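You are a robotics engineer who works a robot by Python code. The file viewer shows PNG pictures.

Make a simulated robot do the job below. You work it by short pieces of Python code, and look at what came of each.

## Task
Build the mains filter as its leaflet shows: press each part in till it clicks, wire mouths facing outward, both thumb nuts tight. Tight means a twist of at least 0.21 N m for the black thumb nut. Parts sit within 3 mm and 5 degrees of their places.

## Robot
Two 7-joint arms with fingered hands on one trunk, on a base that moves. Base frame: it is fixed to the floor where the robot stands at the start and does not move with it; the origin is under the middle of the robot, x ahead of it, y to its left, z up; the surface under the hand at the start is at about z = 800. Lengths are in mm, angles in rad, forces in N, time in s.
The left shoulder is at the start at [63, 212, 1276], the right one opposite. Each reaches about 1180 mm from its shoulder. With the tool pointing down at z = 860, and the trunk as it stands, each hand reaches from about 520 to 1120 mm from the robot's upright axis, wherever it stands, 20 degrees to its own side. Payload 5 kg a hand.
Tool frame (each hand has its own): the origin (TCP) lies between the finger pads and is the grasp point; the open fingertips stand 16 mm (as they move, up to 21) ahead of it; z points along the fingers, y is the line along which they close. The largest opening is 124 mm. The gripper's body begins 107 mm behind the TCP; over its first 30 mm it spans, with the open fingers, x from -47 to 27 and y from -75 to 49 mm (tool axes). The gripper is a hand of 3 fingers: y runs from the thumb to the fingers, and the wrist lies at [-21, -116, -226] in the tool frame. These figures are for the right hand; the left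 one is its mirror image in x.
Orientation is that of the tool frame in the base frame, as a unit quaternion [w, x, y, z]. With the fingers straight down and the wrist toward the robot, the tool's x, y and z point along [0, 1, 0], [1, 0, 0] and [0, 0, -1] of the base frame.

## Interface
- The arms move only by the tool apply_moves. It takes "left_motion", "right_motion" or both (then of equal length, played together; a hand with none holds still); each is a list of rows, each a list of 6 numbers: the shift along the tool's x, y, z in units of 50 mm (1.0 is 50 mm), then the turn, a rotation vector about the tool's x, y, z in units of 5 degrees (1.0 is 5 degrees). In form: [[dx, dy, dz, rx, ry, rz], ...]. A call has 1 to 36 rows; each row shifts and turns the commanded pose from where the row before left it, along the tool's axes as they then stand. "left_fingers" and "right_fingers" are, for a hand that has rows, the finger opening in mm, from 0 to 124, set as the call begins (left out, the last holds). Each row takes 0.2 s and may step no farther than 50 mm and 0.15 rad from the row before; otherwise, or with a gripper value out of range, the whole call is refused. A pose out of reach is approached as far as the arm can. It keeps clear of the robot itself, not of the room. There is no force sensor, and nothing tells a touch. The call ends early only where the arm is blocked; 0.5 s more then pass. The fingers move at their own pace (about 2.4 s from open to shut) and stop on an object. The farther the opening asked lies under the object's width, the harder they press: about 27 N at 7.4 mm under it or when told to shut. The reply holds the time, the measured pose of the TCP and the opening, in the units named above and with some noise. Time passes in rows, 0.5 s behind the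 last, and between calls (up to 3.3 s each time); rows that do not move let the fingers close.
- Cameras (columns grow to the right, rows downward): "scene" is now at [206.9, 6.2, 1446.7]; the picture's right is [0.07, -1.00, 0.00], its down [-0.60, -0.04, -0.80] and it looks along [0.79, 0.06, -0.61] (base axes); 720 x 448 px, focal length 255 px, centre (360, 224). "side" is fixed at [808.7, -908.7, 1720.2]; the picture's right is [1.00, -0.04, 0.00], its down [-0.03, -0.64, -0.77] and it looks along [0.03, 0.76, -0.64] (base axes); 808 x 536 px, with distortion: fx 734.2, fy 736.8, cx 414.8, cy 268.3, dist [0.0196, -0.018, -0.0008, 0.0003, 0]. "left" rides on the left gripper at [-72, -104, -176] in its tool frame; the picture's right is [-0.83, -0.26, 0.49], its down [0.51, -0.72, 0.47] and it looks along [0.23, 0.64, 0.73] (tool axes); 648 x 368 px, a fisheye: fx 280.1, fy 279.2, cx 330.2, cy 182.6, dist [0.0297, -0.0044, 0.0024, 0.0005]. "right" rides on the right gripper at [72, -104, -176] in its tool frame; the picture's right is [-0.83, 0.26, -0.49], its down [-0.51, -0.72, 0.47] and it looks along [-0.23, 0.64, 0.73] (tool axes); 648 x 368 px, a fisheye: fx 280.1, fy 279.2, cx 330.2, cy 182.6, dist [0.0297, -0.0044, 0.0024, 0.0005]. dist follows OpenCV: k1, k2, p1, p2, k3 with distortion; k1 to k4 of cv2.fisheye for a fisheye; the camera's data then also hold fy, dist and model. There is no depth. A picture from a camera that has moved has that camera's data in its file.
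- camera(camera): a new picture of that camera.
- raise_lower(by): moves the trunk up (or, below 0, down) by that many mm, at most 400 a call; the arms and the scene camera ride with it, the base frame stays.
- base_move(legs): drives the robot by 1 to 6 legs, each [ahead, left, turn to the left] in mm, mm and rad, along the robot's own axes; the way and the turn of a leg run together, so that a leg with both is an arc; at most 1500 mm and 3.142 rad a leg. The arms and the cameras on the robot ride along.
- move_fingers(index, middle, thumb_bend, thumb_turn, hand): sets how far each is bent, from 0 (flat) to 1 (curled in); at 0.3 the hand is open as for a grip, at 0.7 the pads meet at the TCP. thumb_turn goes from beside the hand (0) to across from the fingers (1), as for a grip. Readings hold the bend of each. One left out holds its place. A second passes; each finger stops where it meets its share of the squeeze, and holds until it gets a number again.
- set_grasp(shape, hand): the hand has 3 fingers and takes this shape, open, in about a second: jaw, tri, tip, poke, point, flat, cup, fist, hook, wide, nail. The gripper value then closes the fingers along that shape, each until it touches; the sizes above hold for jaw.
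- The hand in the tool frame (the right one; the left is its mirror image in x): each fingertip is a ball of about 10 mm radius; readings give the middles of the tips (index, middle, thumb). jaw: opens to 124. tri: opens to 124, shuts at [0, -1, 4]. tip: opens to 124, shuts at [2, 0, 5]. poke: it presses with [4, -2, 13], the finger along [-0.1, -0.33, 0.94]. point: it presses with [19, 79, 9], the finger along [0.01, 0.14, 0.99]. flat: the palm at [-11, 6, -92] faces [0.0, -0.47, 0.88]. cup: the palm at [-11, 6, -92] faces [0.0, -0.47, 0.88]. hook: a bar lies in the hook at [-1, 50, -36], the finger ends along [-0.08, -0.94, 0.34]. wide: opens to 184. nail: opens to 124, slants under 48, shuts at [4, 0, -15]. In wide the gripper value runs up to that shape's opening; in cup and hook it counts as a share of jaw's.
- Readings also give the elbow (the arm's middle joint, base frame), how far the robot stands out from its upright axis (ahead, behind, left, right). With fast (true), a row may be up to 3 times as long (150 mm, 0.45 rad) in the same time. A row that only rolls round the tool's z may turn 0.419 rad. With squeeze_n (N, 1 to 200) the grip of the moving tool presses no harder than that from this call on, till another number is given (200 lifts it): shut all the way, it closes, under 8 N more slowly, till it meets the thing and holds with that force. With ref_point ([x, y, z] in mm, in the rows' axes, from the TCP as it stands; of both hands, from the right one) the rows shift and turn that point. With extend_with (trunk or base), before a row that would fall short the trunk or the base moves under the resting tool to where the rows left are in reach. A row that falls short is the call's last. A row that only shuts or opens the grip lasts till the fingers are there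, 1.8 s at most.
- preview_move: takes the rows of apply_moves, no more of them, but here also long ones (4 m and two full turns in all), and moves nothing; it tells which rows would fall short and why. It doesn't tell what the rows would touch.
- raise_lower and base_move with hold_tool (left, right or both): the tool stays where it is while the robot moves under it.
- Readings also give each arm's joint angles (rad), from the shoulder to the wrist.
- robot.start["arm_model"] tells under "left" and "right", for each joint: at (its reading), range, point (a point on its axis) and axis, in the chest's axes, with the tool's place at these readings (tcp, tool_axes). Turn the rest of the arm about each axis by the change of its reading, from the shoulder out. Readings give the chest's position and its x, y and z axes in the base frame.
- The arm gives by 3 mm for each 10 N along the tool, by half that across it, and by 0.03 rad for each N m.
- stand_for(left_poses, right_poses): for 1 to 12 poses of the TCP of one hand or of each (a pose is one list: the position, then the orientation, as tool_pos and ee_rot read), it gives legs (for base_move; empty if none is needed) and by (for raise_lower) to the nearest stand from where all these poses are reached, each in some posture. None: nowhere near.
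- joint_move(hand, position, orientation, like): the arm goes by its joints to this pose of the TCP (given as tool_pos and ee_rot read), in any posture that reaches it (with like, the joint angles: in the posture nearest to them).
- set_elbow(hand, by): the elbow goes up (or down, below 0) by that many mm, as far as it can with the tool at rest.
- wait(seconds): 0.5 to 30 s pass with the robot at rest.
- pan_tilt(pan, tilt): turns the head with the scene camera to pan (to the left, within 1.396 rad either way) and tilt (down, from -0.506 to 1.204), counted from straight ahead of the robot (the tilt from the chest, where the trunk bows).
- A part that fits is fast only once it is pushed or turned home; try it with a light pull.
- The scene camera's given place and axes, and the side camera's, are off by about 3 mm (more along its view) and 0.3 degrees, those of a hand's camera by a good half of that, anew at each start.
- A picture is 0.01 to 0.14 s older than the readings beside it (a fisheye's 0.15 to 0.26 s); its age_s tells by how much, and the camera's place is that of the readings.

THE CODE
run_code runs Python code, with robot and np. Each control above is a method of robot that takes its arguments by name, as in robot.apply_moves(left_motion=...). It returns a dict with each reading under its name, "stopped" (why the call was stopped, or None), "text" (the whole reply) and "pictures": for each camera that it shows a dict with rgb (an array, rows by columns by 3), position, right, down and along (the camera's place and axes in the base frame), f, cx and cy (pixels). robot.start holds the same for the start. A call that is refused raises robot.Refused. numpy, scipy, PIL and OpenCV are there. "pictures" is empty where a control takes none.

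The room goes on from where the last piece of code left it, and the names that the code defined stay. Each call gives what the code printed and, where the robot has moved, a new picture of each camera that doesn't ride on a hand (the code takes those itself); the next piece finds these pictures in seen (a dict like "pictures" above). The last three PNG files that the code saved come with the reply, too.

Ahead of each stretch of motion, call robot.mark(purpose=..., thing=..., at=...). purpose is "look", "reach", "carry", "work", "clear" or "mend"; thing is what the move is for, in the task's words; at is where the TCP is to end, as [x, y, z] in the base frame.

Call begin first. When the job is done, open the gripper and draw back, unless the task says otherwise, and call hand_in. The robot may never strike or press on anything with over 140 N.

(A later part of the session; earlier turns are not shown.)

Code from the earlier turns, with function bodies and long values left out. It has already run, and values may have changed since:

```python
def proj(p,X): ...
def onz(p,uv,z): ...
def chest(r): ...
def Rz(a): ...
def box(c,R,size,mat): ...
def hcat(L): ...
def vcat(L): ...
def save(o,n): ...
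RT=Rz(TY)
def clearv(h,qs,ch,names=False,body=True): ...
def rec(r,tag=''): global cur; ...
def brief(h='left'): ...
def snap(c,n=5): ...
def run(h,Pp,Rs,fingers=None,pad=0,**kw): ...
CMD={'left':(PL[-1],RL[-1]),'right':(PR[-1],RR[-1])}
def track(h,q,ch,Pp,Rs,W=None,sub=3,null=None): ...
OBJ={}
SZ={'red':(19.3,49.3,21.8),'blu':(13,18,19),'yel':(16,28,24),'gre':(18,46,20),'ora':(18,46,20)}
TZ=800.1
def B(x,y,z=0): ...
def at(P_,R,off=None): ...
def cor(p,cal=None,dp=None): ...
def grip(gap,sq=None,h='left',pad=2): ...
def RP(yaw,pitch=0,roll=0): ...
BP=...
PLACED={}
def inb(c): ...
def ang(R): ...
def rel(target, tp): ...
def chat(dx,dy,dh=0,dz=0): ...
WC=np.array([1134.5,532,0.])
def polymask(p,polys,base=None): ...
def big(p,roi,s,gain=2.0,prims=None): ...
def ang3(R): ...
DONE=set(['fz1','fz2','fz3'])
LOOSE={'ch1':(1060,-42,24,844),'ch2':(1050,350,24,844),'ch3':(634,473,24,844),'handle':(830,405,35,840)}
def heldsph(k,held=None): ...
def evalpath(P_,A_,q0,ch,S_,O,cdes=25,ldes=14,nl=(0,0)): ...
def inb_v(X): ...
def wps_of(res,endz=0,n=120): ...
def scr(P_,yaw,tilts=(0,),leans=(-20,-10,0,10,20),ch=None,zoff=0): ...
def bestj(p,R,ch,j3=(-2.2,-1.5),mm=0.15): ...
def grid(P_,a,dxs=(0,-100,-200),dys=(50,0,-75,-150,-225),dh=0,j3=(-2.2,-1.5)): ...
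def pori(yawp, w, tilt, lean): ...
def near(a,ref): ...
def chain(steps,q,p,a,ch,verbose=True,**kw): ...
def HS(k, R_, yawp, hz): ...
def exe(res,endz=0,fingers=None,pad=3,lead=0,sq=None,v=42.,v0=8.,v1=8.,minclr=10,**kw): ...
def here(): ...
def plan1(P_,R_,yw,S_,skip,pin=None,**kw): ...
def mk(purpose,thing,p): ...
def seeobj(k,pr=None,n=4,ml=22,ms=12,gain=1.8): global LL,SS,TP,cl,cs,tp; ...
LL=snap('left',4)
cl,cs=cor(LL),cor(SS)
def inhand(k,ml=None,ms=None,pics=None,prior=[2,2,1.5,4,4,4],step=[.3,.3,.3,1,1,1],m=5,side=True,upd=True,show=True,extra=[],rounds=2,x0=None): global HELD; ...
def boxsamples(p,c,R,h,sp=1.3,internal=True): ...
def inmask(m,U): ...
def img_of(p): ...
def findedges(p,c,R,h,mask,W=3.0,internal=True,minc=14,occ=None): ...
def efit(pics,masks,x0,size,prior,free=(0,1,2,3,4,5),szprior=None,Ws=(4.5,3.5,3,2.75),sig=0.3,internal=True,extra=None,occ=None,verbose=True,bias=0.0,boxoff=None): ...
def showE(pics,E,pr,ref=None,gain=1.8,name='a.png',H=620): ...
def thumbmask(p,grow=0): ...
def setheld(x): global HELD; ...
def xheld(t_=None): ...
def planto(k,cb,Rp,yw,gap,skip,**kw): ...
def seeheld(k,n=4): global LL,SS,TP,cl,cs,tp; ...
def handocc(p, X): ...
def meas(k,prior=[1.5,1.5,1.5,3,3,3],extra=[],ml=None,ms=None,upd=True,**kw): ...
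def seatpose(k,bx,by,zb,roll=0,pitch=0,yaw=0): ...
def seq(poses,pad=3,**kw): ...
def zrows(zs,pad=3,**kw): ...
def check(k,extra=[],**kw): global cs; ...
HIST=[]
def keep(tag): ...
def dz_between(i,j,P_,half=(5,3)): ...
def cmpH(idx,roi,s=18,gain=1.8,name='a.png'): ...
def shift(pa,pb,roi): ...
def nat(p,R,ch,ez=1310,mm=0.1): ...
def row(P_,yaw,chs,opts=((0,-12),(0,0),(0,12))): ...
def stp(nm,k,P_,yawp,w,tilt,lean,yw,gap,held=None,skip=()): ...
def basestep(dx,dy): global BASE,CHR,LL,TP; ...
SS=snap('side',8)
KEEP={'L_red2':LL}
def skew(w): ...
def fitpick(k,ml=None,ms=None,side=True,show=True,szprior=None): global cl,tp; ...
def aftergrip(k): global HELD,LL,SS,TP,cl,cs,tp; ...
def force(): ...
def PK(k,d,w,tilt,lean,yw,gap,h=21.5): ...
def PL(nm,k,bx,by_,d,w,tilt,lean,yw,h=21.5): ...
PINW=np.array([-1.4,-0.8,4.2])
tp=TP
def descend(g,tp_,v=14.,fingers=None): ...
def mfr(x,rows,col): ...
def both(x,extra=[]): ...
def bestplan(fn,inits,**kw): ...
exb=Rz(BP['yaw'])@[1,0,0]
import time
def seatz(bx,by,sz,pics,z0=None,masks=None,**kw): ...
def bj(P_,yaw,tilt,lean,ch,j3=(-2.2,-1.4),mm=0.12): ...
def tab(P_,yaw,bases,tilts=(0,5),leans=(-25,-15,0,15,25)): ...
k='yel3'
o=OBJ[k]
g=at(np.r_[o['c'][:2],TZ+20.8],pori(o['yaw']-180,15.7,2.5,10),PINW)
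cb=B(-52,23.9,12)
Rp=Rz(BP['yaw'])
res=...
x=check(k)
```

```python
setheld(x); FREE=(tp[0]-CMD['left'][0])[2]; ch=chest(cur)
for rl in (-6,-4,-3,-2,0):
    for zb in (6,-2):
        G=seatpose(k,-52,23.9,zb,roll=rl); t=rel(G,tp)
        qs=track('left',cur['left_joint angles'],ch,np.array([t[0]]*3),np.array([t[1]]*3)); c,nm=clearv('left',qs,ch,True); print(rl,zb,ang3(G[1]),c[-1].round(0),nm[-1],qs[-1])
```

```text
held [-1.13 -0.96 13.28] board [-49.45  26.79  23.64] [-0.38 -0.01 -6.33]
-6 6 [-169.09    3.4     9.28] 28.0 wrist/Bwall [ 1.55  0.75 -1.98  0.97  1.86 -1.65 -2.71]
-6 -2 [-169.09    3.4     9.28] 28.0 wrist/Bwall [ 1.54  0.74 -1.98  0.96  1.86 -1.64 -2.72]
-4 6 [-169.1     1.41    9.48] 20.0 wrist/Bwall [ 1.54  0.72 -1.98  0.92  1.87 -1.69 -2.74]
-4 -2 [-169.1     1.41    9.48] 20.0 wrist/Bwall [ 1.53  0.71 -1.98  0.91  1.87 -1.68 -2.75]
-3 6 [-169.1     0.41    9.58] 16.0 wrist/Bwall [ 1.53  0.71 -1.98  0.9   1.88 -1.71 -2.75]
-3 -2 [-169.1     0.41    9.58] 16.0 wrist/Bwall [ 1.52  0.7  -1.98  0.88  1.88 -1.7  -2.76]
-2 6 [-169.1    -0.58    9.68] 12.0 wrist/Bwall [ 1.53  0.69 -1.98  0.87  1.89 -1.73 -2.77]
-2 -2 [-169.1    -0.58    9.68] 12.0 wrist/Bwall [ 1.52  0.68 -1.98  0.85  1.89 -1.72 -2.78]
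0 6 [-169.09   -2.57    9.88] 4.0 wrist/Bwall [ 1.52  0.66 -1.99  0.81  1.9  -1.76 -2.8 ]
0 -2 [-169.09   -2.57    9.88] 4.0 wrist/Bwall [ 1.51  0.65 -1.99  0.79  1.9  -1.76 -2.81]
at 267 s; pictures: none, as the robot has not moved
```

```python
mk('carry','yellow capacitor',seatpose(k,-52,23.9,0,roll=-2.7)[0])
seq([seatpose(k,bx,by,z,roll=rl) for bx,by,z,rl in ((-50.2,25.6,11,-5),(-51.6,24.3,9.5,-3.2),(-52,23.9,7.3,-2.7),(-52,23.9,5,-2.7),(-52,23.9,3.2,-2.7),(-51.9,23.9,1.8,-2.7))]); brief()
x=check(k); both(x); print('force',force())
```

```text
t 268.7 stop None | left [966.2, 169.9, 844.9] gap 12.5 q [ 1.52  0.69 -1.98  0.88  1.87 -1.71 -2.76] E [704.6, 155.4, 1273.3] clr 15 wrist/Bwall chest [307.1, -338.6, 1373.7]
dp [-0.56  1.18 -0.35  0.1   0.03  0.01] n 15 rms 0.25 max 1.01
tool [967.01 170.28 844.87] [-169.4     0.24   10.08] err [0.66 0.5  2.08] [-0.3   0.06  0.3 ] tips [[-3.3, 12.5, 5.2], [-0.2, -17.1, 3.8]] gap 12.5
part in board [-52.86  23.25  16.5 ] ang [-0.3   0.48 -2.78]
efit [967.63 174.22 832.89   5.58   1.33  -4.87  15.7   28.    23.9 ] 
   d [ 0.25  0.37  0.9   0.67  0.85 -2.09  0.    0.    0.  ] sd [0.24 0.14 0.46 0.74 0.68 0.98] n [62, 13] mad [0.16, 0.18]
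board [-52.57  23.59  17.39] [ 0.37  1.33 -4.87]
force 9.095660922668761
at 269 s; pictures: scene, side, a.png
```

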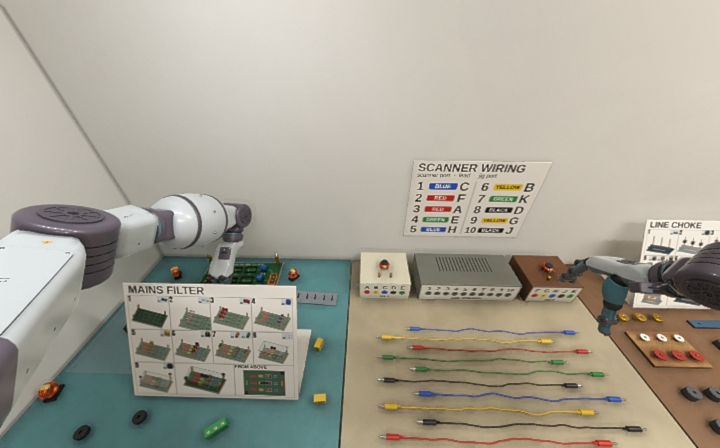

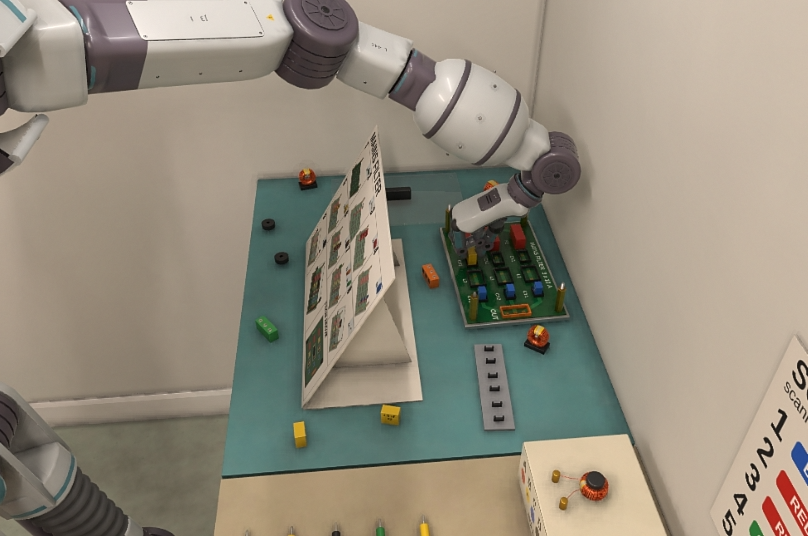

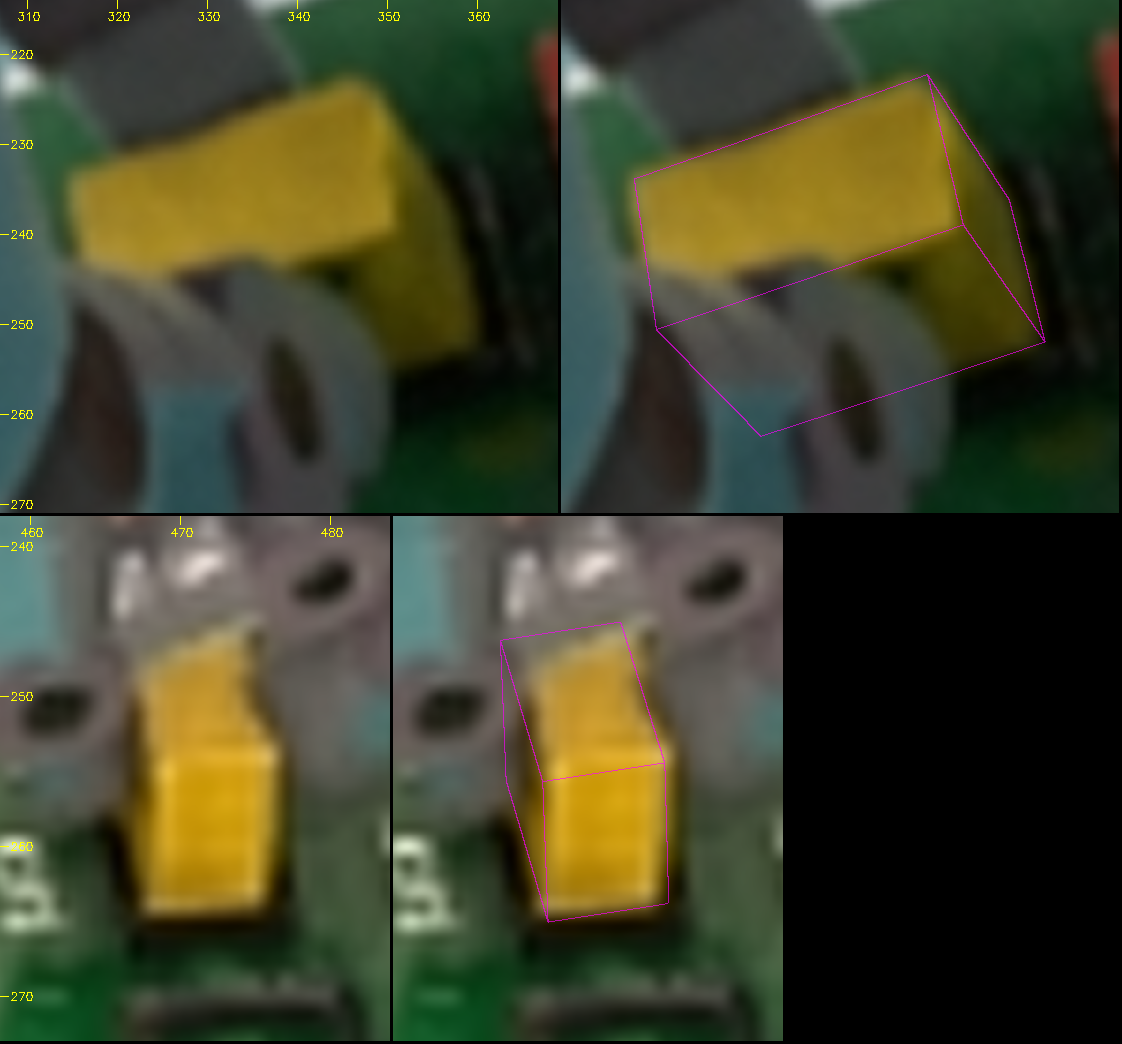

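```python
cs=cor(snap('side',12))
ms=polymask(SS,[[(455,235),(490,235),(490,252),(477,252),(468,254),(466,258),(455,258)]])
xs,Es,sds=efit([cs],[ms],np.r_[x[:3],BP['yaw'],0,0],SZ['yel'],[1.5,0.7,1.5,2,2,8],occ=handocc); print(inb(xs[:3]),ang(RP(*xs[3:6])),sds)
xh,Eh,sdh=efit([cl],[thumbmask(LL)],x[:6],SZ['yel'],[1.5,1.5,1.5,3,3,8],occ=handocc,szprior=1.0); print(inb(xh[:3]),ang(RP(*xh[3:6])),xh[6:],sdh)
showE([cl,cs],[Eh[0],Es[0]],[box(xs[:3],RP(*xs[3:6]),xs[6:],'p')])
```

```text
efit [967.82 174.24 833.05   4.73   0.07  -4.49  15.7   28.    23.9 ] 
   d [ 0.19  0.03  0.16 -0.47  0.07 -4.49  0.    0.    0.  ] sd [0.6  0.66 0.82 1.9  1.99 3.79] n [10] mad [0.07]
[-52.38  23.6   17.55] [-0.47  0.07 -4.49] [0.6  0.66 0.82 1.9  1.99 3.79 0.   0.   0.  ]
efit [967.71 174.22 832.93   5.84   1.32  -4.27  15.91  28.    24.03] 
   d [ 0.08  0.01  0.03  0.26 -0.01  0.6   0.21  0.    0.13] sd [0.66 0.54 1.31 0.83 0.77 1.53 0.39 0.95 0.87] n [63] mad [0.11]
[-52.49  23.59  17.43] [ 0.63  1.32 -4.27] [15.91 28.   24.03] [0.66 0.54 1.31 0.83 0.77 1.53 0.39 0.95 0.87]
at 269 s; pictures: a.png
```

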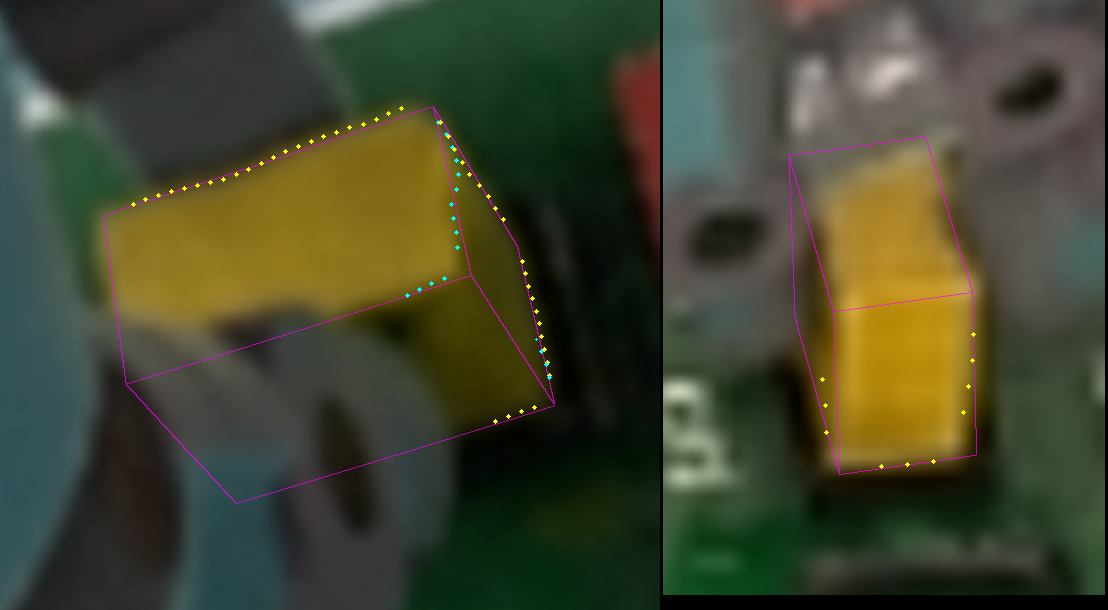

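```python
mk('work','yellow capacitor',seatpose(k,-52,23.9,-1)[0])
p0,R0=CMD['left']; eyb=Rz(BP['yaw'])@[0,1,0]
run('left',[p0+exb*a+eyb*a*0.3+[0,0,z] for a,z in ((0.3,-1.8),(0.7,-4),(1.0,-6),(1.1,-7.3))],[R0]*4,pad=3); brief()
x=check(k); both(x); print('force',force())
```

```text
t 270.2 stop None | left [967.3, 170.6, 837.7] gap 12.7 q [ 1.53  0.68 -2.01  0.86  1.89 -1.7  -2.77] E [705.6, 153.2, 1270.7] clr 15 wrist/Bwall chest [307.0, -338.8, 1373.3]
dp [-0.13 -1.42 -1.2   0.08  0.02  0.03] n 14 rms 0.22 max 0.73
tool [967.5  170.68 839.27] [-169.46    0.11   10.2 ] err [0.07 0.47 3.78] [-0.35 -0.07  0.43] tips [[-3.3, 12.5, 5.2], [-1.0, -17.0, 3.0]] gap 12.7
part in board [-52.37  23.62  10.9 ] ang [-0.36  0.58 -2.64]
efit [967.82 174.18 827.41   5.1   -0.24  -3.56  15.7   28.    23.9 ] 
   d [-0.01 -0.09  1.01  0.25 -0.83 -0.93  0.    0.    0.  ] sd [0.41 0.2  0.59 1.   0.84 1.92] n [52, 13] mad [0.16, 0.64]
board [-52.39  23.54  11.91] [-0.11 -0.24 -3.56]
force 14.762740528808916
at 270 s; pictures: scene, side, a.png
```

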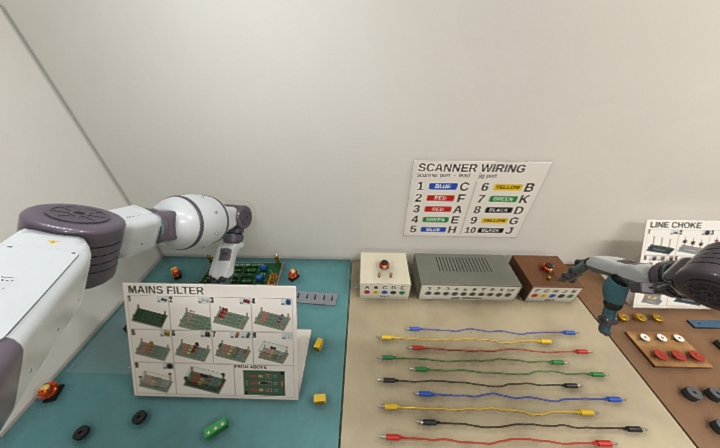

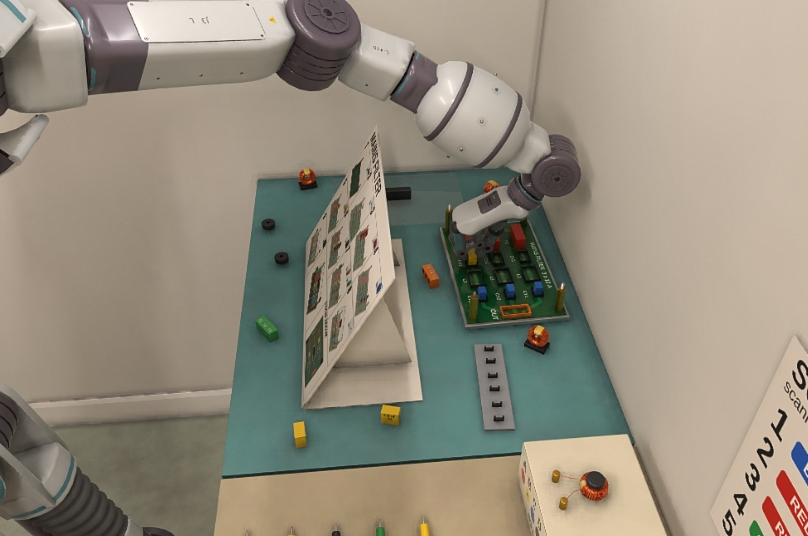

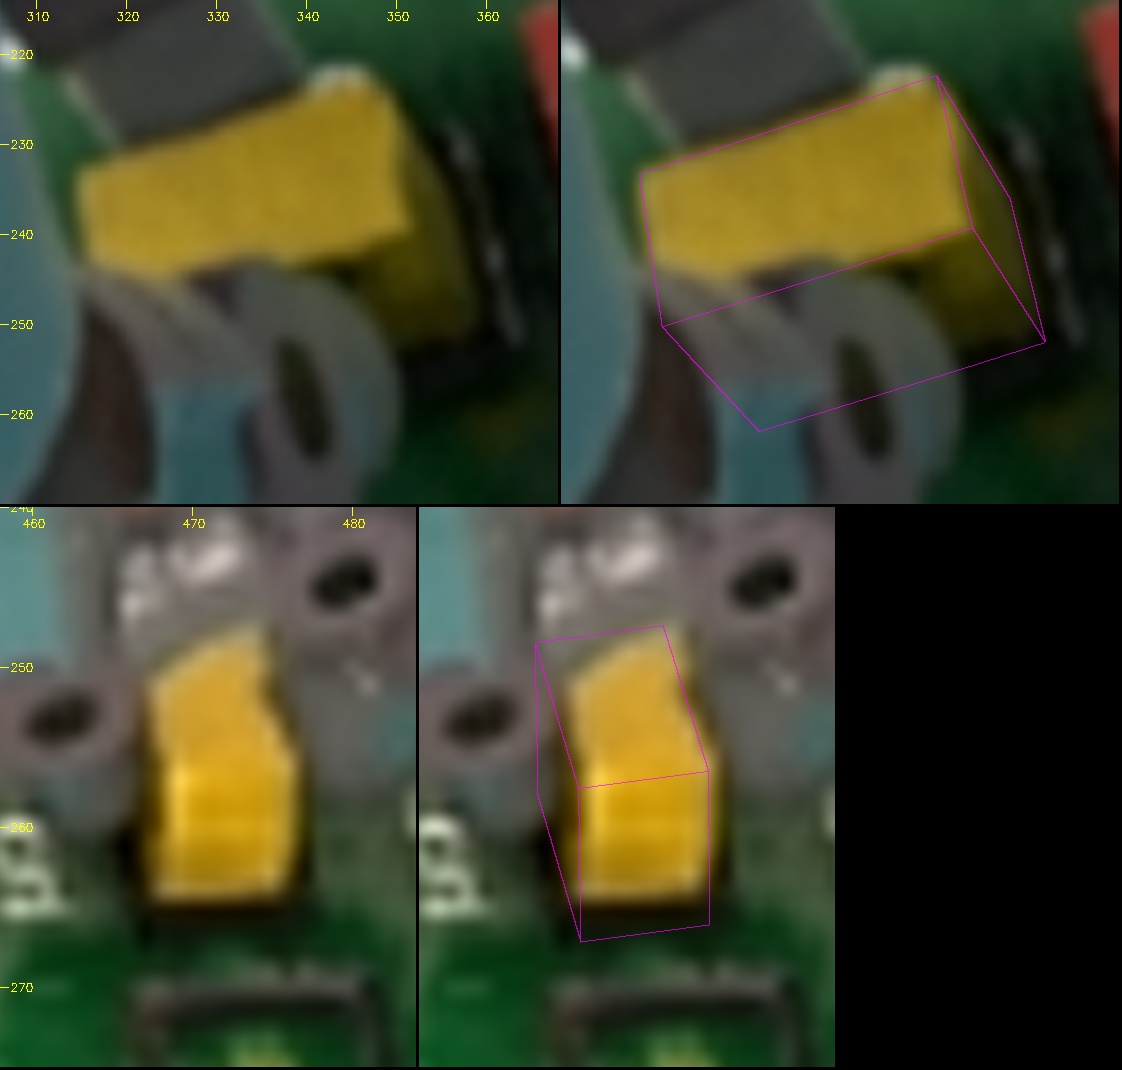

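```python
zrows([-2,-4,-5.6]); brief()
x=check(k); print('force',force()); i0=keep('yel3 pressed'); both(x)
```

```text
t 271.5 stop None | left [967.6, 169.5, 837.4] gap 13.7 q [ 1.52  0.68 -2.    0.85  1.89 -1.7  -2.78] E [708.5, 149.0, 1273.0] clr 15 wrist/Bwall chest [305.6, -339.7, 1372.4]
dp [ 0.02  0.2  -0.14  0.12  0.01  0.06] n 13 rms 0.13 max 0.30
tool [967.65 170.65 838.18] [-169.45    0.15   10.3 ] err [0.23 0.44 8.29] [-0.34 -0.02  0.53] tips [[-3.3, 12.5, 5.2], [-0.7, -17.5, 1.8]] gap 13.7
part in board [-52.21  23.6    9.81] ang [-0.35  0.69 -2.67]
efit [967.6  174.14 827.23   5.39  -0.27  -1.86  15.7   28.    23.9 ] 
   d [-0.39 -0.12  1.91  0.53 -0.96  0.81  0.    0.    0.  ] sd [0.44 0.2  0.66 1.02 0.87 1.81] n [58, 12] mad [0.2, 0.79]
board [-52.61  23.52  11.73] [ 0.19 -0.27 -1.86]
force 29.785665494794102
at 272 s; pictures: scene, side, a.png
```

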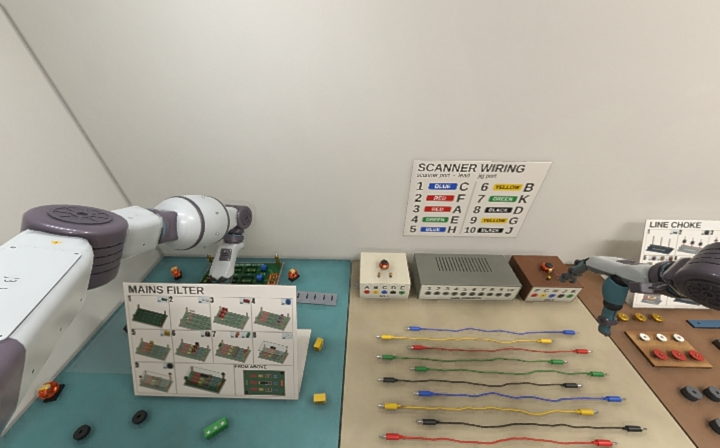

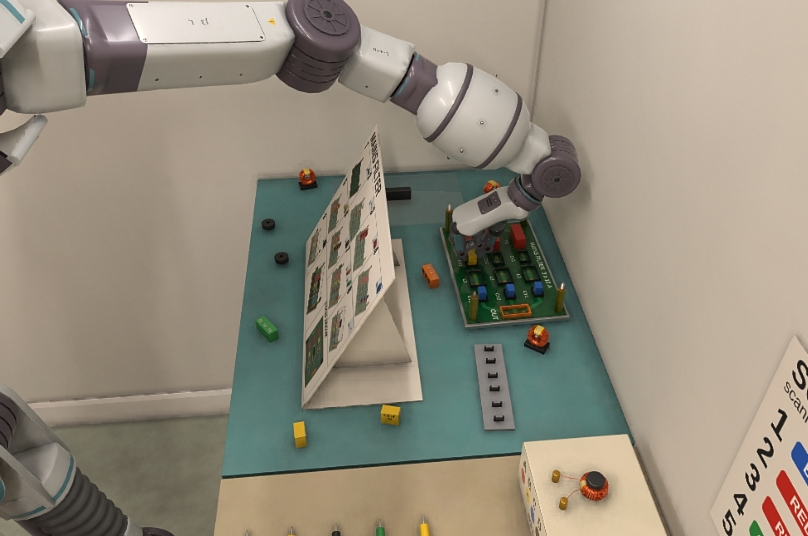

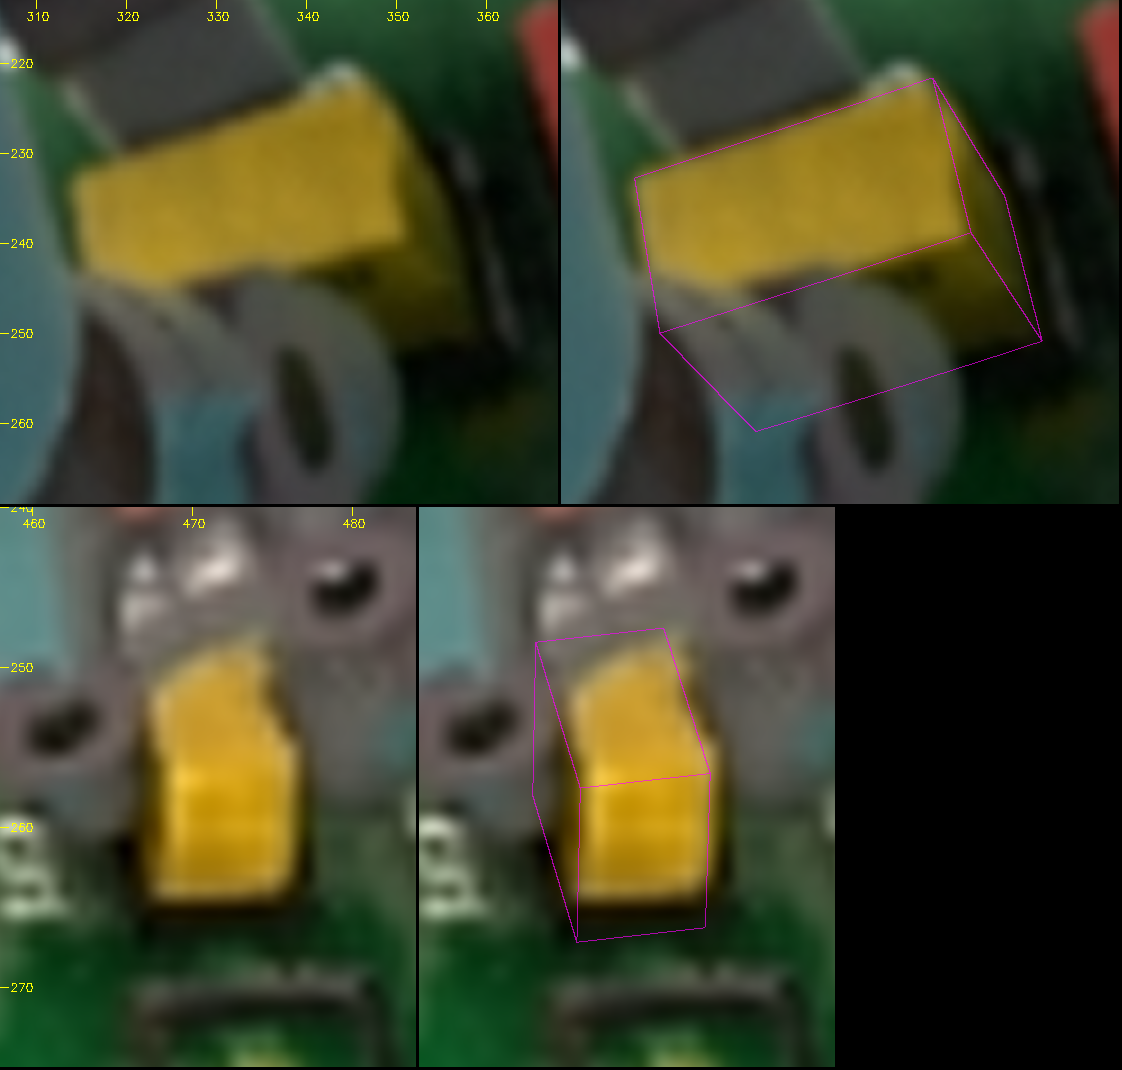

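```python
zrows([2.5,6,9,11,11.8]); brief()
x=check(k); print('force',force()); i1=keep('yel3 pulled'); print(dz_between(i0,i1,B(-52,12,22),half=(3,5)))
cmpH([i0,i1],(460,244,486,272))
S1=cor(HIST[i1][1])
for bx in (-52,0,52):
    x_,E,sd=seatz(bx,-79,SZ['blu'],[S1]); print(bx,inb(x_[:3]),sd[2],len(E[0]))
save(big(S1,(470,274,550,306),14,prims=sum([PLACED[n] for n in('CY1','CY2','CY3')],[])),'b.png')
```

```text
t 273.2 stop None | left [967.6, 168.2, 838.3] gap 12.8 q [ 1.53  0.69 -2.    0.87  1.89 -1.71 -2.77] E [703.5, 151.7, 1274.0] clr 13 wrist/Bwall chest [308.7, -339.4, 1372.4]
dp [ 0.13 -0.69 -0.22  0.1   0.01  0.08] n 14 rms 0.14 max 0.36
tool [967.81 171.07 840.09] [-169.49    0.08   10.08] err [ 0.38  0.86 -1.6 ] [-0.39 -0.09  0.31] tips [[-2.4, 14.0, 4.8], [0.1, -17.1, 1.2]] gap 12.8
part in board [-52.03  23.96  11.71] ang [-0.4   0.46 -2.62]
efit [968.   174.36 828.     4.47  -0.06  -2.41  15.7   28.    23.9 ] 
   d [-0.14 -0.27  0.79 -0.34 -0.52  0.21  0.    0.    0.  ] sd [0.41 0.18 0.63 0.99 0.69 1.8 ] n [53, 13] mad [0.2, 0.51]
board [-52.19  23.7   12.5 ] [-0.73 -0.06 -2.41]
force -3.180410268553639
[ 0.09 -0.28]
-52 [-52.01 -79.    10.22] 0.913093620919233 16
0 [  0.01 -79.     9.64] 0.968835558385721 18
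52 [ 52.01 -79.01   9.7 ] 0.8088773730138392 18
at 273 s; pictures: scene, side, a.png, b.png
```

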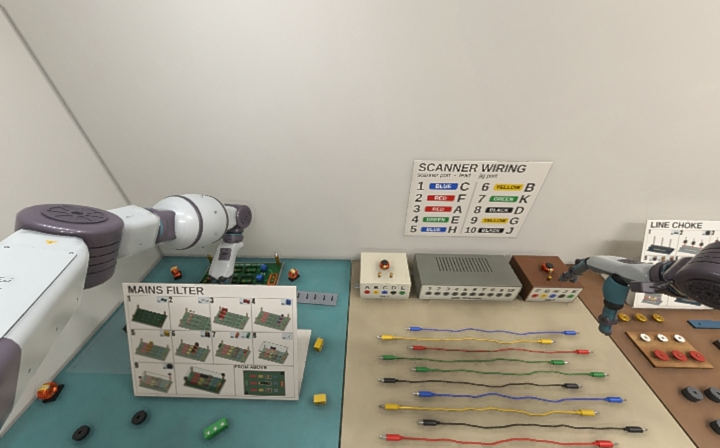

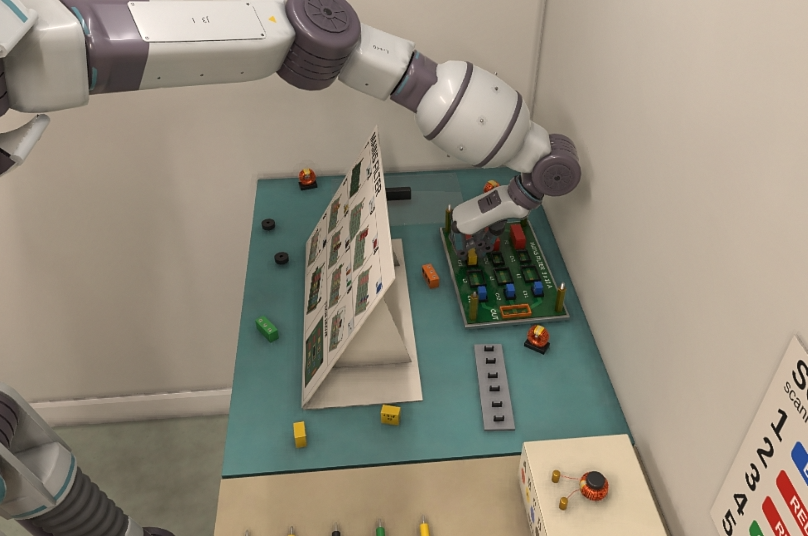

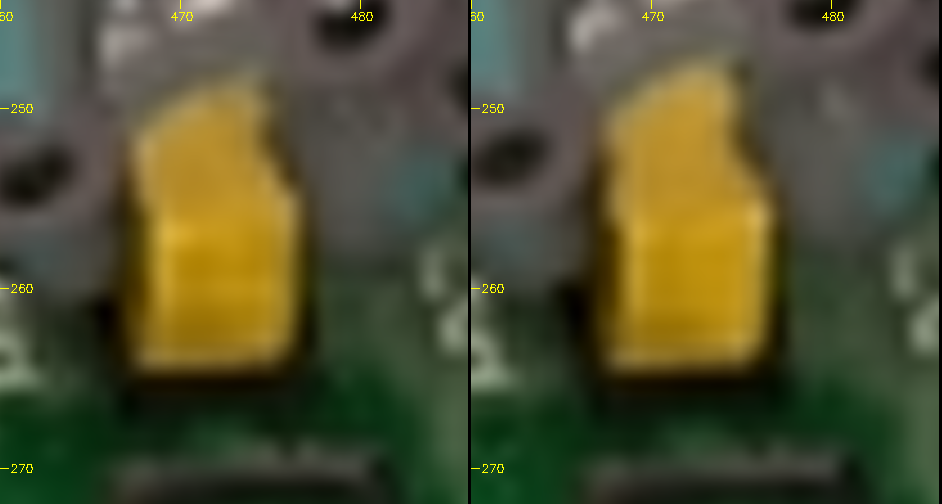

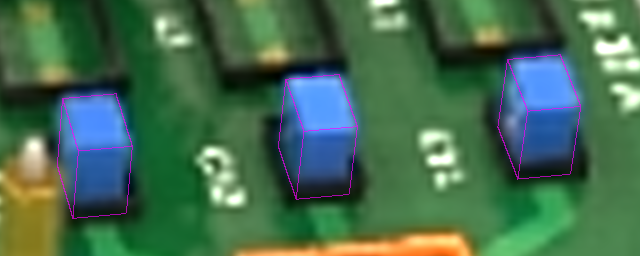

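```python
zrows([0.9]); brief()
x=check(k); print('force',force()); i2=keep('yel3 pulled2'); print(dz_between(i0,i2,B(-52,12,22),half=(3,5)),dz_between(i1,i2,B(-52,12,22),half=(3,5)))
cmpH([i0,i1,i2],(460,244,486,272))
```

```text
t 274.1 stop None | left [967.5, 168.5, 838.8] gap 12.7 q [ 1.53  0.69 -2.    0.87  1.89 -1.71 -2.77] E [703.5, 151.7, 1274.0] clr 13 wrist/Bwall chest [309.0, -339.2, 1372.4]
dp [ 0.27 -0.2  -0.2   0.13  0.02  0.02] n 15 rms 0.21 max 0.59
tool [967.73 171.17 840.46] [-169.43    0.07   10.02] err [ 0.31  0.96 -2.13] [-0.33 -0.1   0.25] tips [[-2.4, 14.0, 4.8], [-0.1, -16.7, 3.0]] gap 12.7
part in board [-52.1   24.05  12.08] ang [-0.33  0.4  -2.62]
efit [967.8  174.27 827.75   5.7   -0.3   -1.27  15.7   28.    23.9 ] 
   d [-0.26 -0.45  0.17  0.83 -0.7   1.36  0.    0.    0.  ] sd [0.4  0.19 0.62 0.98 0.73 1.73] n [58, 13] mad [0.19, 0.43]
board [-52.4   23.63  12.25] [ 0.5  -0.3  -1.27]
force -4.9436302137833845
[-0.13  1.29] [-0.16  1.06]
at 274 s; pictures: scene, side, a.png
```

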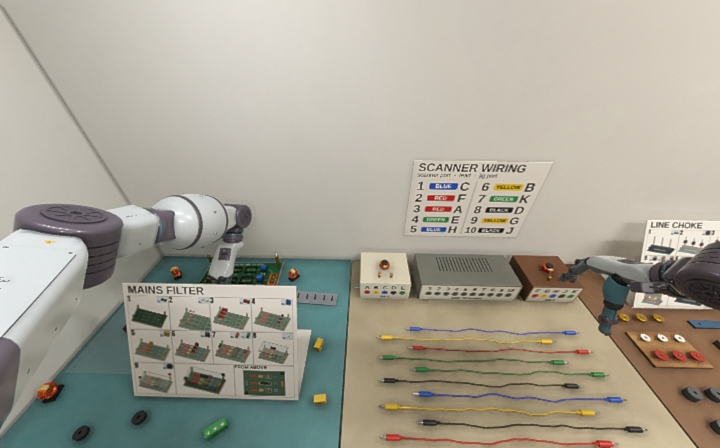

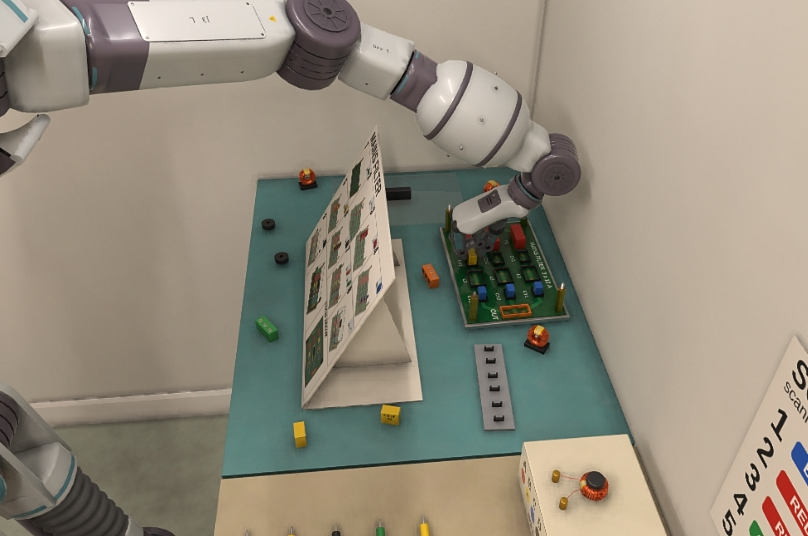

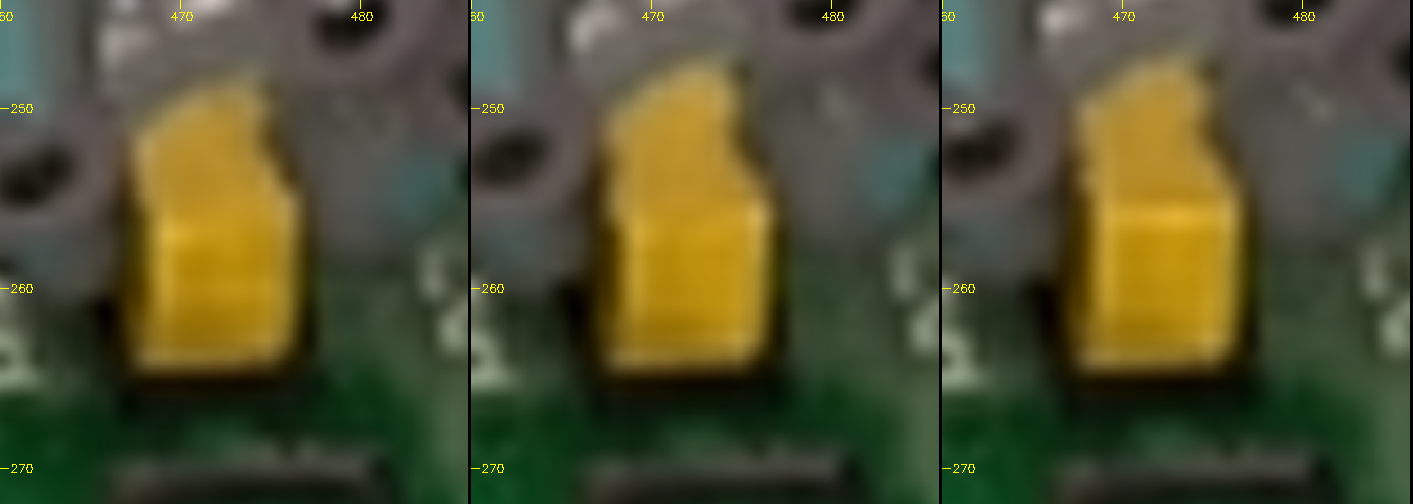

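```python
PLACED['CX3']=[box(B(-52,23.9,12),Rz(BP['yaw']),SZ['yel'],'yel')]; DONE.add('yel3'); OBJ['yel3']['c']=B(-52,23.9,12)
print(robot.start['chest'] if 'chest' in robot.start else [k_ for k_ in robot.start.keys()])
def tab2(P_,yaw,bases,tilts,leans,j3=(-2.1,-1.3)):
    for b_ in bases:
        ch=chat(b_[0],b_[1],*(b_[2:])); s='  base %-18s'%(b_,)
        for t in tilts:
            rr=[bj(P_,yaw,t,l,ch,j3=j3) for l in leans]; s+=' '.join('  -' if r is None else '%3.0f'%r[0] for r in rr)+' |'
        print(s)
bases=[(0,0),(0,85),(-60,85),(-100,0),(-100,-60),(30,0),(0,0,0,50),(0,0,-10),(0,0,10)]
print('CX2'); tab2(B(0,23.9,18.5),10,bases,(0,2,4),(-15,-8,0))
print('CX1'); tab2(B(52,23.9,18.5),10,bases,(-3,-1,1),(-15,-8,0))
print('yel1'); tab2(np.r_[OBJ['yel1']['c'][:2],TZ+21],13,bases,(-2,2),(-15,-8,0))
print('yel2'); tab2(np.r_[OBJ['yel2']['c'][:2],TZ+21],82,bases+[(-130,0),(-130,-60)],(-2,2),(-15,-8,0))
```

```text
['stopped', 'text', 'clock', 'left_tool_pos', 'left_ee_rot', 'left_finger_gap', 'left_shape', 'left_bend', 'left_fingertips', 'left_joint angles', 'left_elbow', 'right_tool_pos', 'right_ee_rot', 'right_finger_gap', 'right_shape', 'right_bend', 'right_fingertips', 'right_joint angles', 'right_elbow', 'trunk travel left (down, up)', 'robot x, y, heading', 'stands out', 'chest position', 'chest axes', 'head pan, tilt', 'pictures', 'arm_model']
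CX2
  base (0, 0)              2   5   5 |  6   8   8 | 10  12  11 |
  base (0, 85)             2   4   3 |  7   9   7 | 13  13  11 |
  base (-60, 85)           3   5   5 |  7   9   8 | 12  13  12 |
  base (-100, 0)          -0   3   4 |  7   6   6 | 10   8   8 |
  base (-100, -60)         4   4   4 |  6   9   8 |  9  11  10 |
  base (30, 0)             4   6   6 |  8  10   9 | 12  14  13 |
  base (0, 0, 0, 50)      12  15  15 | 17  19  18 | 21  23  21 |
  base (0, 0, -10)         8  11  11 | 13  15  14 | 17  19  17 |
  base (0, 0, 10)          0   4   4 |  4   7   6 |  8  10   9 |
CX1
  base (0, 0)             11  11   8 | 17  17  13 | 20  21  19 |
  base (0, 85)            16  15  12 | 22  21  17 | 20  21  22 |
  base (-60, 85)          12   7   4 | 18  18  10 | 20  21  15 |
  base (-100, 0)           1   2  -1 |  7   7   4 | 12  12   9 |
  base (-100, -60)        -2  -1  -4 |  3   4   0 |  8   8   5 |
  base (30, 0)            14   9   6 | 21  15  11 | 20  21  17 |
  base (0, 0, 0, 50)      21  21  18 | 22  22  23 | 20  21  22 |
  base (0, 0, -10)        14  14  11 | 20  20  16 | 20  21  22 |
  base (0, 0, 10)          6   7   4 | 12  12   9 | 18  18  15 |
yel1
  base (0, 0)              -  29   - | 33  28   - |
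  base (0, 85)             -   -  23 |  -  28  23 |
  base (-60, 85)          33  29  23 | 33  28  23 |
  base (-100, 0)          33  29  23 | 33  28  23 |
  base (-100, -60)        33  29  23 | 33  28  23 |
  base (30, 0)             -   -   - |  -   -   - |
  base (0, 0, 0, 50)      33  29  23 | 33  28  23 |
  base (0, 0, -10)         -   -   - |  -   -   - |
  base (0, 0, 10)         33  29  23 | 33  28  23 |
yel2
  base (0, 0)            -17 -26   - |-14 -18   - |
  base (0, 85)           -21   -   - |-12   -   - |
  base (-60, 85)          -9  -8   - |-12  -5  -6 |
  base (-100, 0)          -2   8  16 | -1   9  10 |
  base (-100, -60)         5  12  16 |  5  14  10 |
  base (30, 0)           -23   -   - |-20   -   - |
  base (0, 0, 0, 50)     -13 -17   - |-11 -10  -4 |
  base (0, 0, -10)       -24   -   - |-15   -   - |
  base (0, 0, 10)        -14 -11   - |-12  -8  -0 |
  base (-130, 0)           7  14  16 |  3  15  10 |
  base (-130, -60)        10  21  16 | 10  22  10 |
at 274 s; pictures: none, as the robot has not moved
```

```python
print(robot.start['trunk travel left (down, up)'],robot.start['chest position'],robot.start['chest axes'])
print(cur['trunk travel left (down, up)'],cur['chest position'],cur['chest axes'],cur['robot x, y, heading'],cur['stands out'])
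print(cur['right_tool_pos'],cur['right_elbow'])
print(WC,RT)
```

```text
[-467.0, 96.0] [43.7, 0.3, 1284.0] [[0.9144, 0.0, -0.4048], [0.0, 1.0, 0.0], [0.4048, 0.0, 0.9144]]
[-552.0, 11.0] [309.0, -339.2, 1372.4] [[0.9859, 0.0038, -0.1671], [-0.0039, 1.0, -0.0003], [0.1671, 0.0009, 0.9859]] [313.1, -336.9, 0.004] [838.0, 260.0, 585.0, 769.0]
[852.7, -849.0, 1033.3] [343.1, -1029.5, 1386.5]
[1134.5  532.     0. ] [[ 1.   -0.05  0.  ]
 [ 0.05  1.    0.  ]
 [ 0.    0.    1.  ]]
at 274 s; pictures: none, as the robot has not moved
```

```python
poses={'CX2':(B(0,23.9,18.5),10,1),'CX1':(B(52,23.9,18.5),10,-2),'yel1':(np.r_[OBJ['yel1']['c'][:2],TZ+21],13,-1),'yel2':(np.r_[OBJ['yel2']['c'][:2],TZ+21],82,-1)}
t0=time.time()
for dh in (0,-12,-24):
    for dx in (-60,-110,-160):
        for dy in (40,-60,-160):
            ch=chat(dx,dy,dh); s='%4d %4d %4d: '%(dx,dy,dh)
            for n_,(P_,yw,tl) in poses.items():
                rr=[bj(P_,yw,tl,l,ch,j3=(-2.1,-1.3)) for l in (-10,-4)]; s+=n_+' '+' '.join('  -' if r is None else '%3.0f'%r[0] for r in rr)+' | '
            print(s)
print(time.time()-t0)
```

```text
-60   40    0: CX2   7   8 | CX1  13   7 | yel1  30  26 | yel2  -6  -5 | 
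 -60  -60    0: CX2   7   8 | CX1   8   7 | yel1  30  26 | yel2   1  10 | 
 -60 -160    0: CX2   6   6 | CX1   2  -0 | yel1  30  26 | yel2  14  21 | 
-110   40    0: CX2   7   4 | CX1   5   4 | yel1  30  26 | yel2   2  12 | 
-110  -60    0: CX2   6   7 | CX1  -1  -2 | yel1  30  26 | yel2  14  21 | 
-110 -160    0: CX2   2   2 | CX1  -8   - | yel1  30  26 | yel2  27  21 | 
-160   40    0: CX2   2   3 | CX1  -2  -3 | yel1  30  26 | yel2  16  21 | 
-160  -60    0: CX2   0   1 | CX1 -11   - | yel1  30  26 | yel2  24  21 | 
-160 -160    0: CX2   -   - | CX1   -   - | yel1  30  26 | yel2  30  21 | 
 -60   40  -12: CX2  10  11 | CX1  14  13 | yel1  30  26 | yel2 -20   - | 
 -60  -60  -12: CX2  10  11 | CX1  14  13 | yel1  30   - | yel2  -5  -0 | 
 -60 -160  -12: CX2  10  11 | CX1   9   8 | yel1   -   - | yel2  11  19 | 
-110   40  -12: CX2   7   8 | CX1  12  11 | yel1  30  26 | yel2  -4   0 | 
-110  -60  -12: CX2  11  12 | CX1   8   6 | yel1  30  26 | yel2   7  13 | 
-110 -160  -12: CX2   8   9 | CX1   4   2 | yel1  30  26 | yel2  20  21 | 
-160   40  -12: CX2   7   8 | CX1   8   7 | yel1  30  26 | yel2   9  17 | 
-160  -60  -12: CX2   6   7 | CX1   2   1 | yel1  30  26 | yel2  16  21 | 
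-160 -160  -12: CX2   4   3 | CX1   -   - | yel1  30  26 | yel2  30  21 | 
 -60   40  -24: CX2  13  13 | CX1  23  22 | yel1  30   - | yel2   -   - | 
 -60  -60  -24: CX2   -  19 | CX1  19  18 | yel1   -   - | yel2  -8 -11 | 
 -60 -160  -24: CX2   -   - | CX1  19  18 | yel1   -   - | yel2   7  16 | 
-110   40  -24: CX2  15  15 | CX1  18  16 | yel1  30  26 | yel2  -7 -17 | 
-110  -60  -24: CX2  15  15 | CX1  14  12 | yel1  30   - | yel2   3  10 | 
-110 -160  -24: CX2  13  16 | CX1  12  10 | yel1  30  26 | yel2  15  21 | 
-160   40  -24: CX2  11  12 | CX1  15  14 | yel1  30  26 | yel2   4  11 | 
-160  -60  -24: CX2  11  12 | CX1  10   9 | yel1  30  26 | yel2  11  20 | 
-160 -160  -24: CX2  10  10 | CX1   4   3 | yel1  30  26 | yel2  27  21 | 
1.5964317321777344
at 274 s; pictures: none, as the robot has not moved
```

```python
poses={'CX2':(B(0,23.9,18.5),10,0),'CX1':(B(52,23.9,18.5),10,-2),'yel1':(np.r_[OBJ['yel1']['c'][:2],TZ+21],13,-1),'yel2':(np.r_[OBJ['yel2']['c'][:2],TZ+21],82,-1)}
R_=[]
for dh in (-20,-28,-36,-44):
    for dx in (-80,-110,-140,-170,-200):
        for dy in (-60,-100,-140,-180,-220):
            ch=chat(dx,dy,dh); v=[]
            for n_,(P_,yw,tl) in poses.items():
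                r=bj(P_,yw,tl,-5,ch,j3=(-2.08,-1.3),mm=0.2); v.append(-99 if r is None else r[0])
            R_.append((min(v),dx,dy,dh,np.round(v)))
R_.sort(key=lambda r:-r[0])
for r in R_[:14]: print(r)
p=cor(KEEP['L_blue3'])
for uv in ((520,66),(600,35),(480,25),(562,36),(455,180),(440,140),(405,197),(362,87)): print(uv,onz(p,uv,0))
save(big(p,(400,0,648,200),4,gain=1.2),'b.png')
```

```text
(np.float64(14.35918066610219), -200, -60, -36, array([17., 14., 27., 22.]))
(np.float64(12.193434509214313), -200, -100, -36, array([17., 12., 27., 22.]))
(np.float64(4.857498626516289), -200, -60, -28, array([12.,  5., 27., 22.]))
(np.float64(4.694589584038738), -200, -140, -36, array([16.,  5., 27., 22.]))
(np.float64(3.8644302893026747), -170, -60, -20, array([ 8.,  4., 27., 22.]))
(np.float64(3.078658331475765), -170, -100, -20, array([ 9.,  3., 27., 22.]))
(np.float64(2.7406083353135955), -200, -100, -28, array([10.,  3., 27., 22.]))
(np.float64(0.20287810372342108), -140, -180, -20, array([ 8.,  0., 27., 22.]))
(np.float64(-0.5236358959798508), -200, -60, -20, array([ 7., -1., 27., 22.]))
(np.float64(-2.55879649535963), -170, -140, -20, array([ 7., -3., 27., 22.]))
(np.float64(-6.512395818434328), -200, -100, -20, array([ 5., -7., 27., 22.]))
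(-99, -80, -60, -20, array([ 14.,  13., -99., -99.]))
(-99, -80, -100, -20, array([ 14.,  12., -99.,   4.]))
(-99, -80, -140, -20, array([ 13.,  13., -99.,  14.]))
(520, 66) [[-167.08 -698.49    0.  ]]
(600, 35) [[-765.45 -712.15    0.  ]]
(480, 25) [[ -178.4  -1173.52     0.  ]]
(562, 36) [[-541.29 -806.21    0.  ]]
(455, 180) [[ 410.31 -224.94    0.  ]]
(440, 140) [[ 401.43 -445.9     0.  ]]
(405, 197) [[ 631.66 -232.04    0.  ]]
(362, 87) [[  683.48 -1053.25     0.  ]]
at 274 s; pictures: b.png
```

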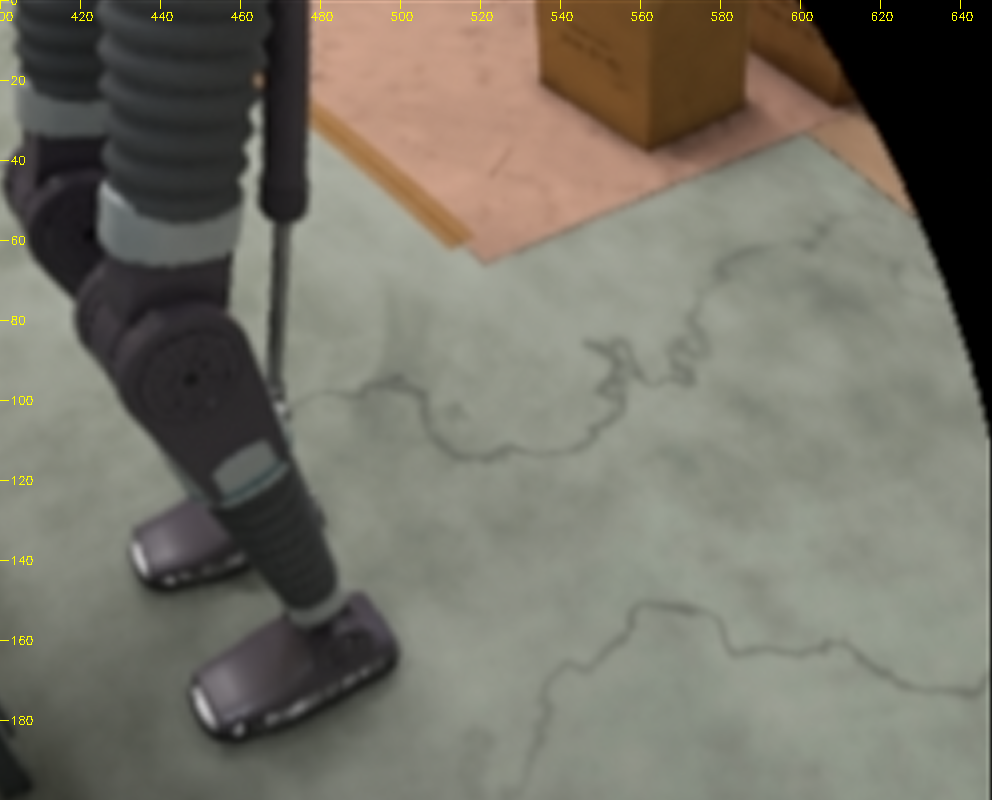

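```python
print(KEEP.keys()); print({k_:OBJ[k_] for k_ in OBJ if k_[:2] in('ch','nu','gr','or')})
ims=[]
allp=[(k_,v) for k_,v in KEEP.items() if isinstance(v,dict) and 'rgb' in v]+[(h[0],h[2]) for h in HIST]
best_=[]
for nm_,p in allp:
    q=cor(p)
    for c_ in ('ch1','ch2','ch3'):
        X=np.r_[LOOSE[c_][:2],TZ+22]; u=proj(q,X[None])[0]; dist=np.linalg.norm(X-q['position'])
        if 20<u[0]<628 and 20<u[1]<348 and (X-q['position'])@q['along']>0 and q['rgb'].shape[1]==648: best_.append((dist,nm_,c_,u,q))
best_.sort(key=lambda r:r[0])
for b in best_[:12]: print(round(b[0]),b[1],b[2],b[3].round(0))
T=[]
for b in best_[:8]:
    u=b[3]; r=int(280*36/b[0]); T.append(big(b[4],(int(u[0]-r),int(u[1]-r),int(u[0]+r),int(u[1]+r)),max(1,int(380/(2*r))),gain=1.6))
save(vcat([hcat(T[:4]),hcat(T[4:8])]),'a.png')
```

```text
dict_keys(['L_red2', 'L_cy3', 'L_blue3', 'S_blue3', 'sc_blue3'])
{'green': {'c': array([592.95,  11.48, 811.9 ]), 'yaw': np.float64(37.36603618739116), 'tz': np.float64(800.119063907149), 'sz': array([18.09, 45.52, 19.41])}, 'orange': {'c': array([887.24, 140.43, 811.9 ]), 'yaw': np.float64(16.420123651287778), 'tz': np.float64(800.119063907149), 'sz': array([18.02, 46.27, 20.41])}, 'nut1': {'c': array([599.82, 208.46, 807.4 ]), 'yaw': 0, 'tz': np.float64(800.119063907149)}, 'nut2': {'c': array([561.54, 321.61, 807.4 ]), 'yaw': 0, 'tz': np.float64(800.119063907149)}, 'ch1': {'c': array([1060. ,  -42. ,  801.9]), 'yaw': 60}, 'ch2': {'c': array([1050. ,  350. ,  801.9]), 'yaw': -55}, 'ch3': {'c': array([634. , 473. , 801.9]), 'yaw': -77}}
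195 blue2 pressed ch1 [500. 206.]
196 blue2 pulled2 ch1 [501. 207.]
196 blue2 pulled ch1 [501. 207.]
235 yel3 pressed ch2 [586. 277.]
236 yel3 pulled ch2 [585. 278.]
236 yel3 pulled2 ch2 [584. 278.]
292 L_red2 ch3 [314. 203.]
294 red2 press ch2 [348. 130.]
295 red2 pull ch2 [349. 132.]
295 red2 pull2 ch2 [349. 132.]
308 blue3 pressed ch1 [299. 149.]
309 blue3 pulled ch1 [300. 150.]
at 274 s; pictures: a.png
```

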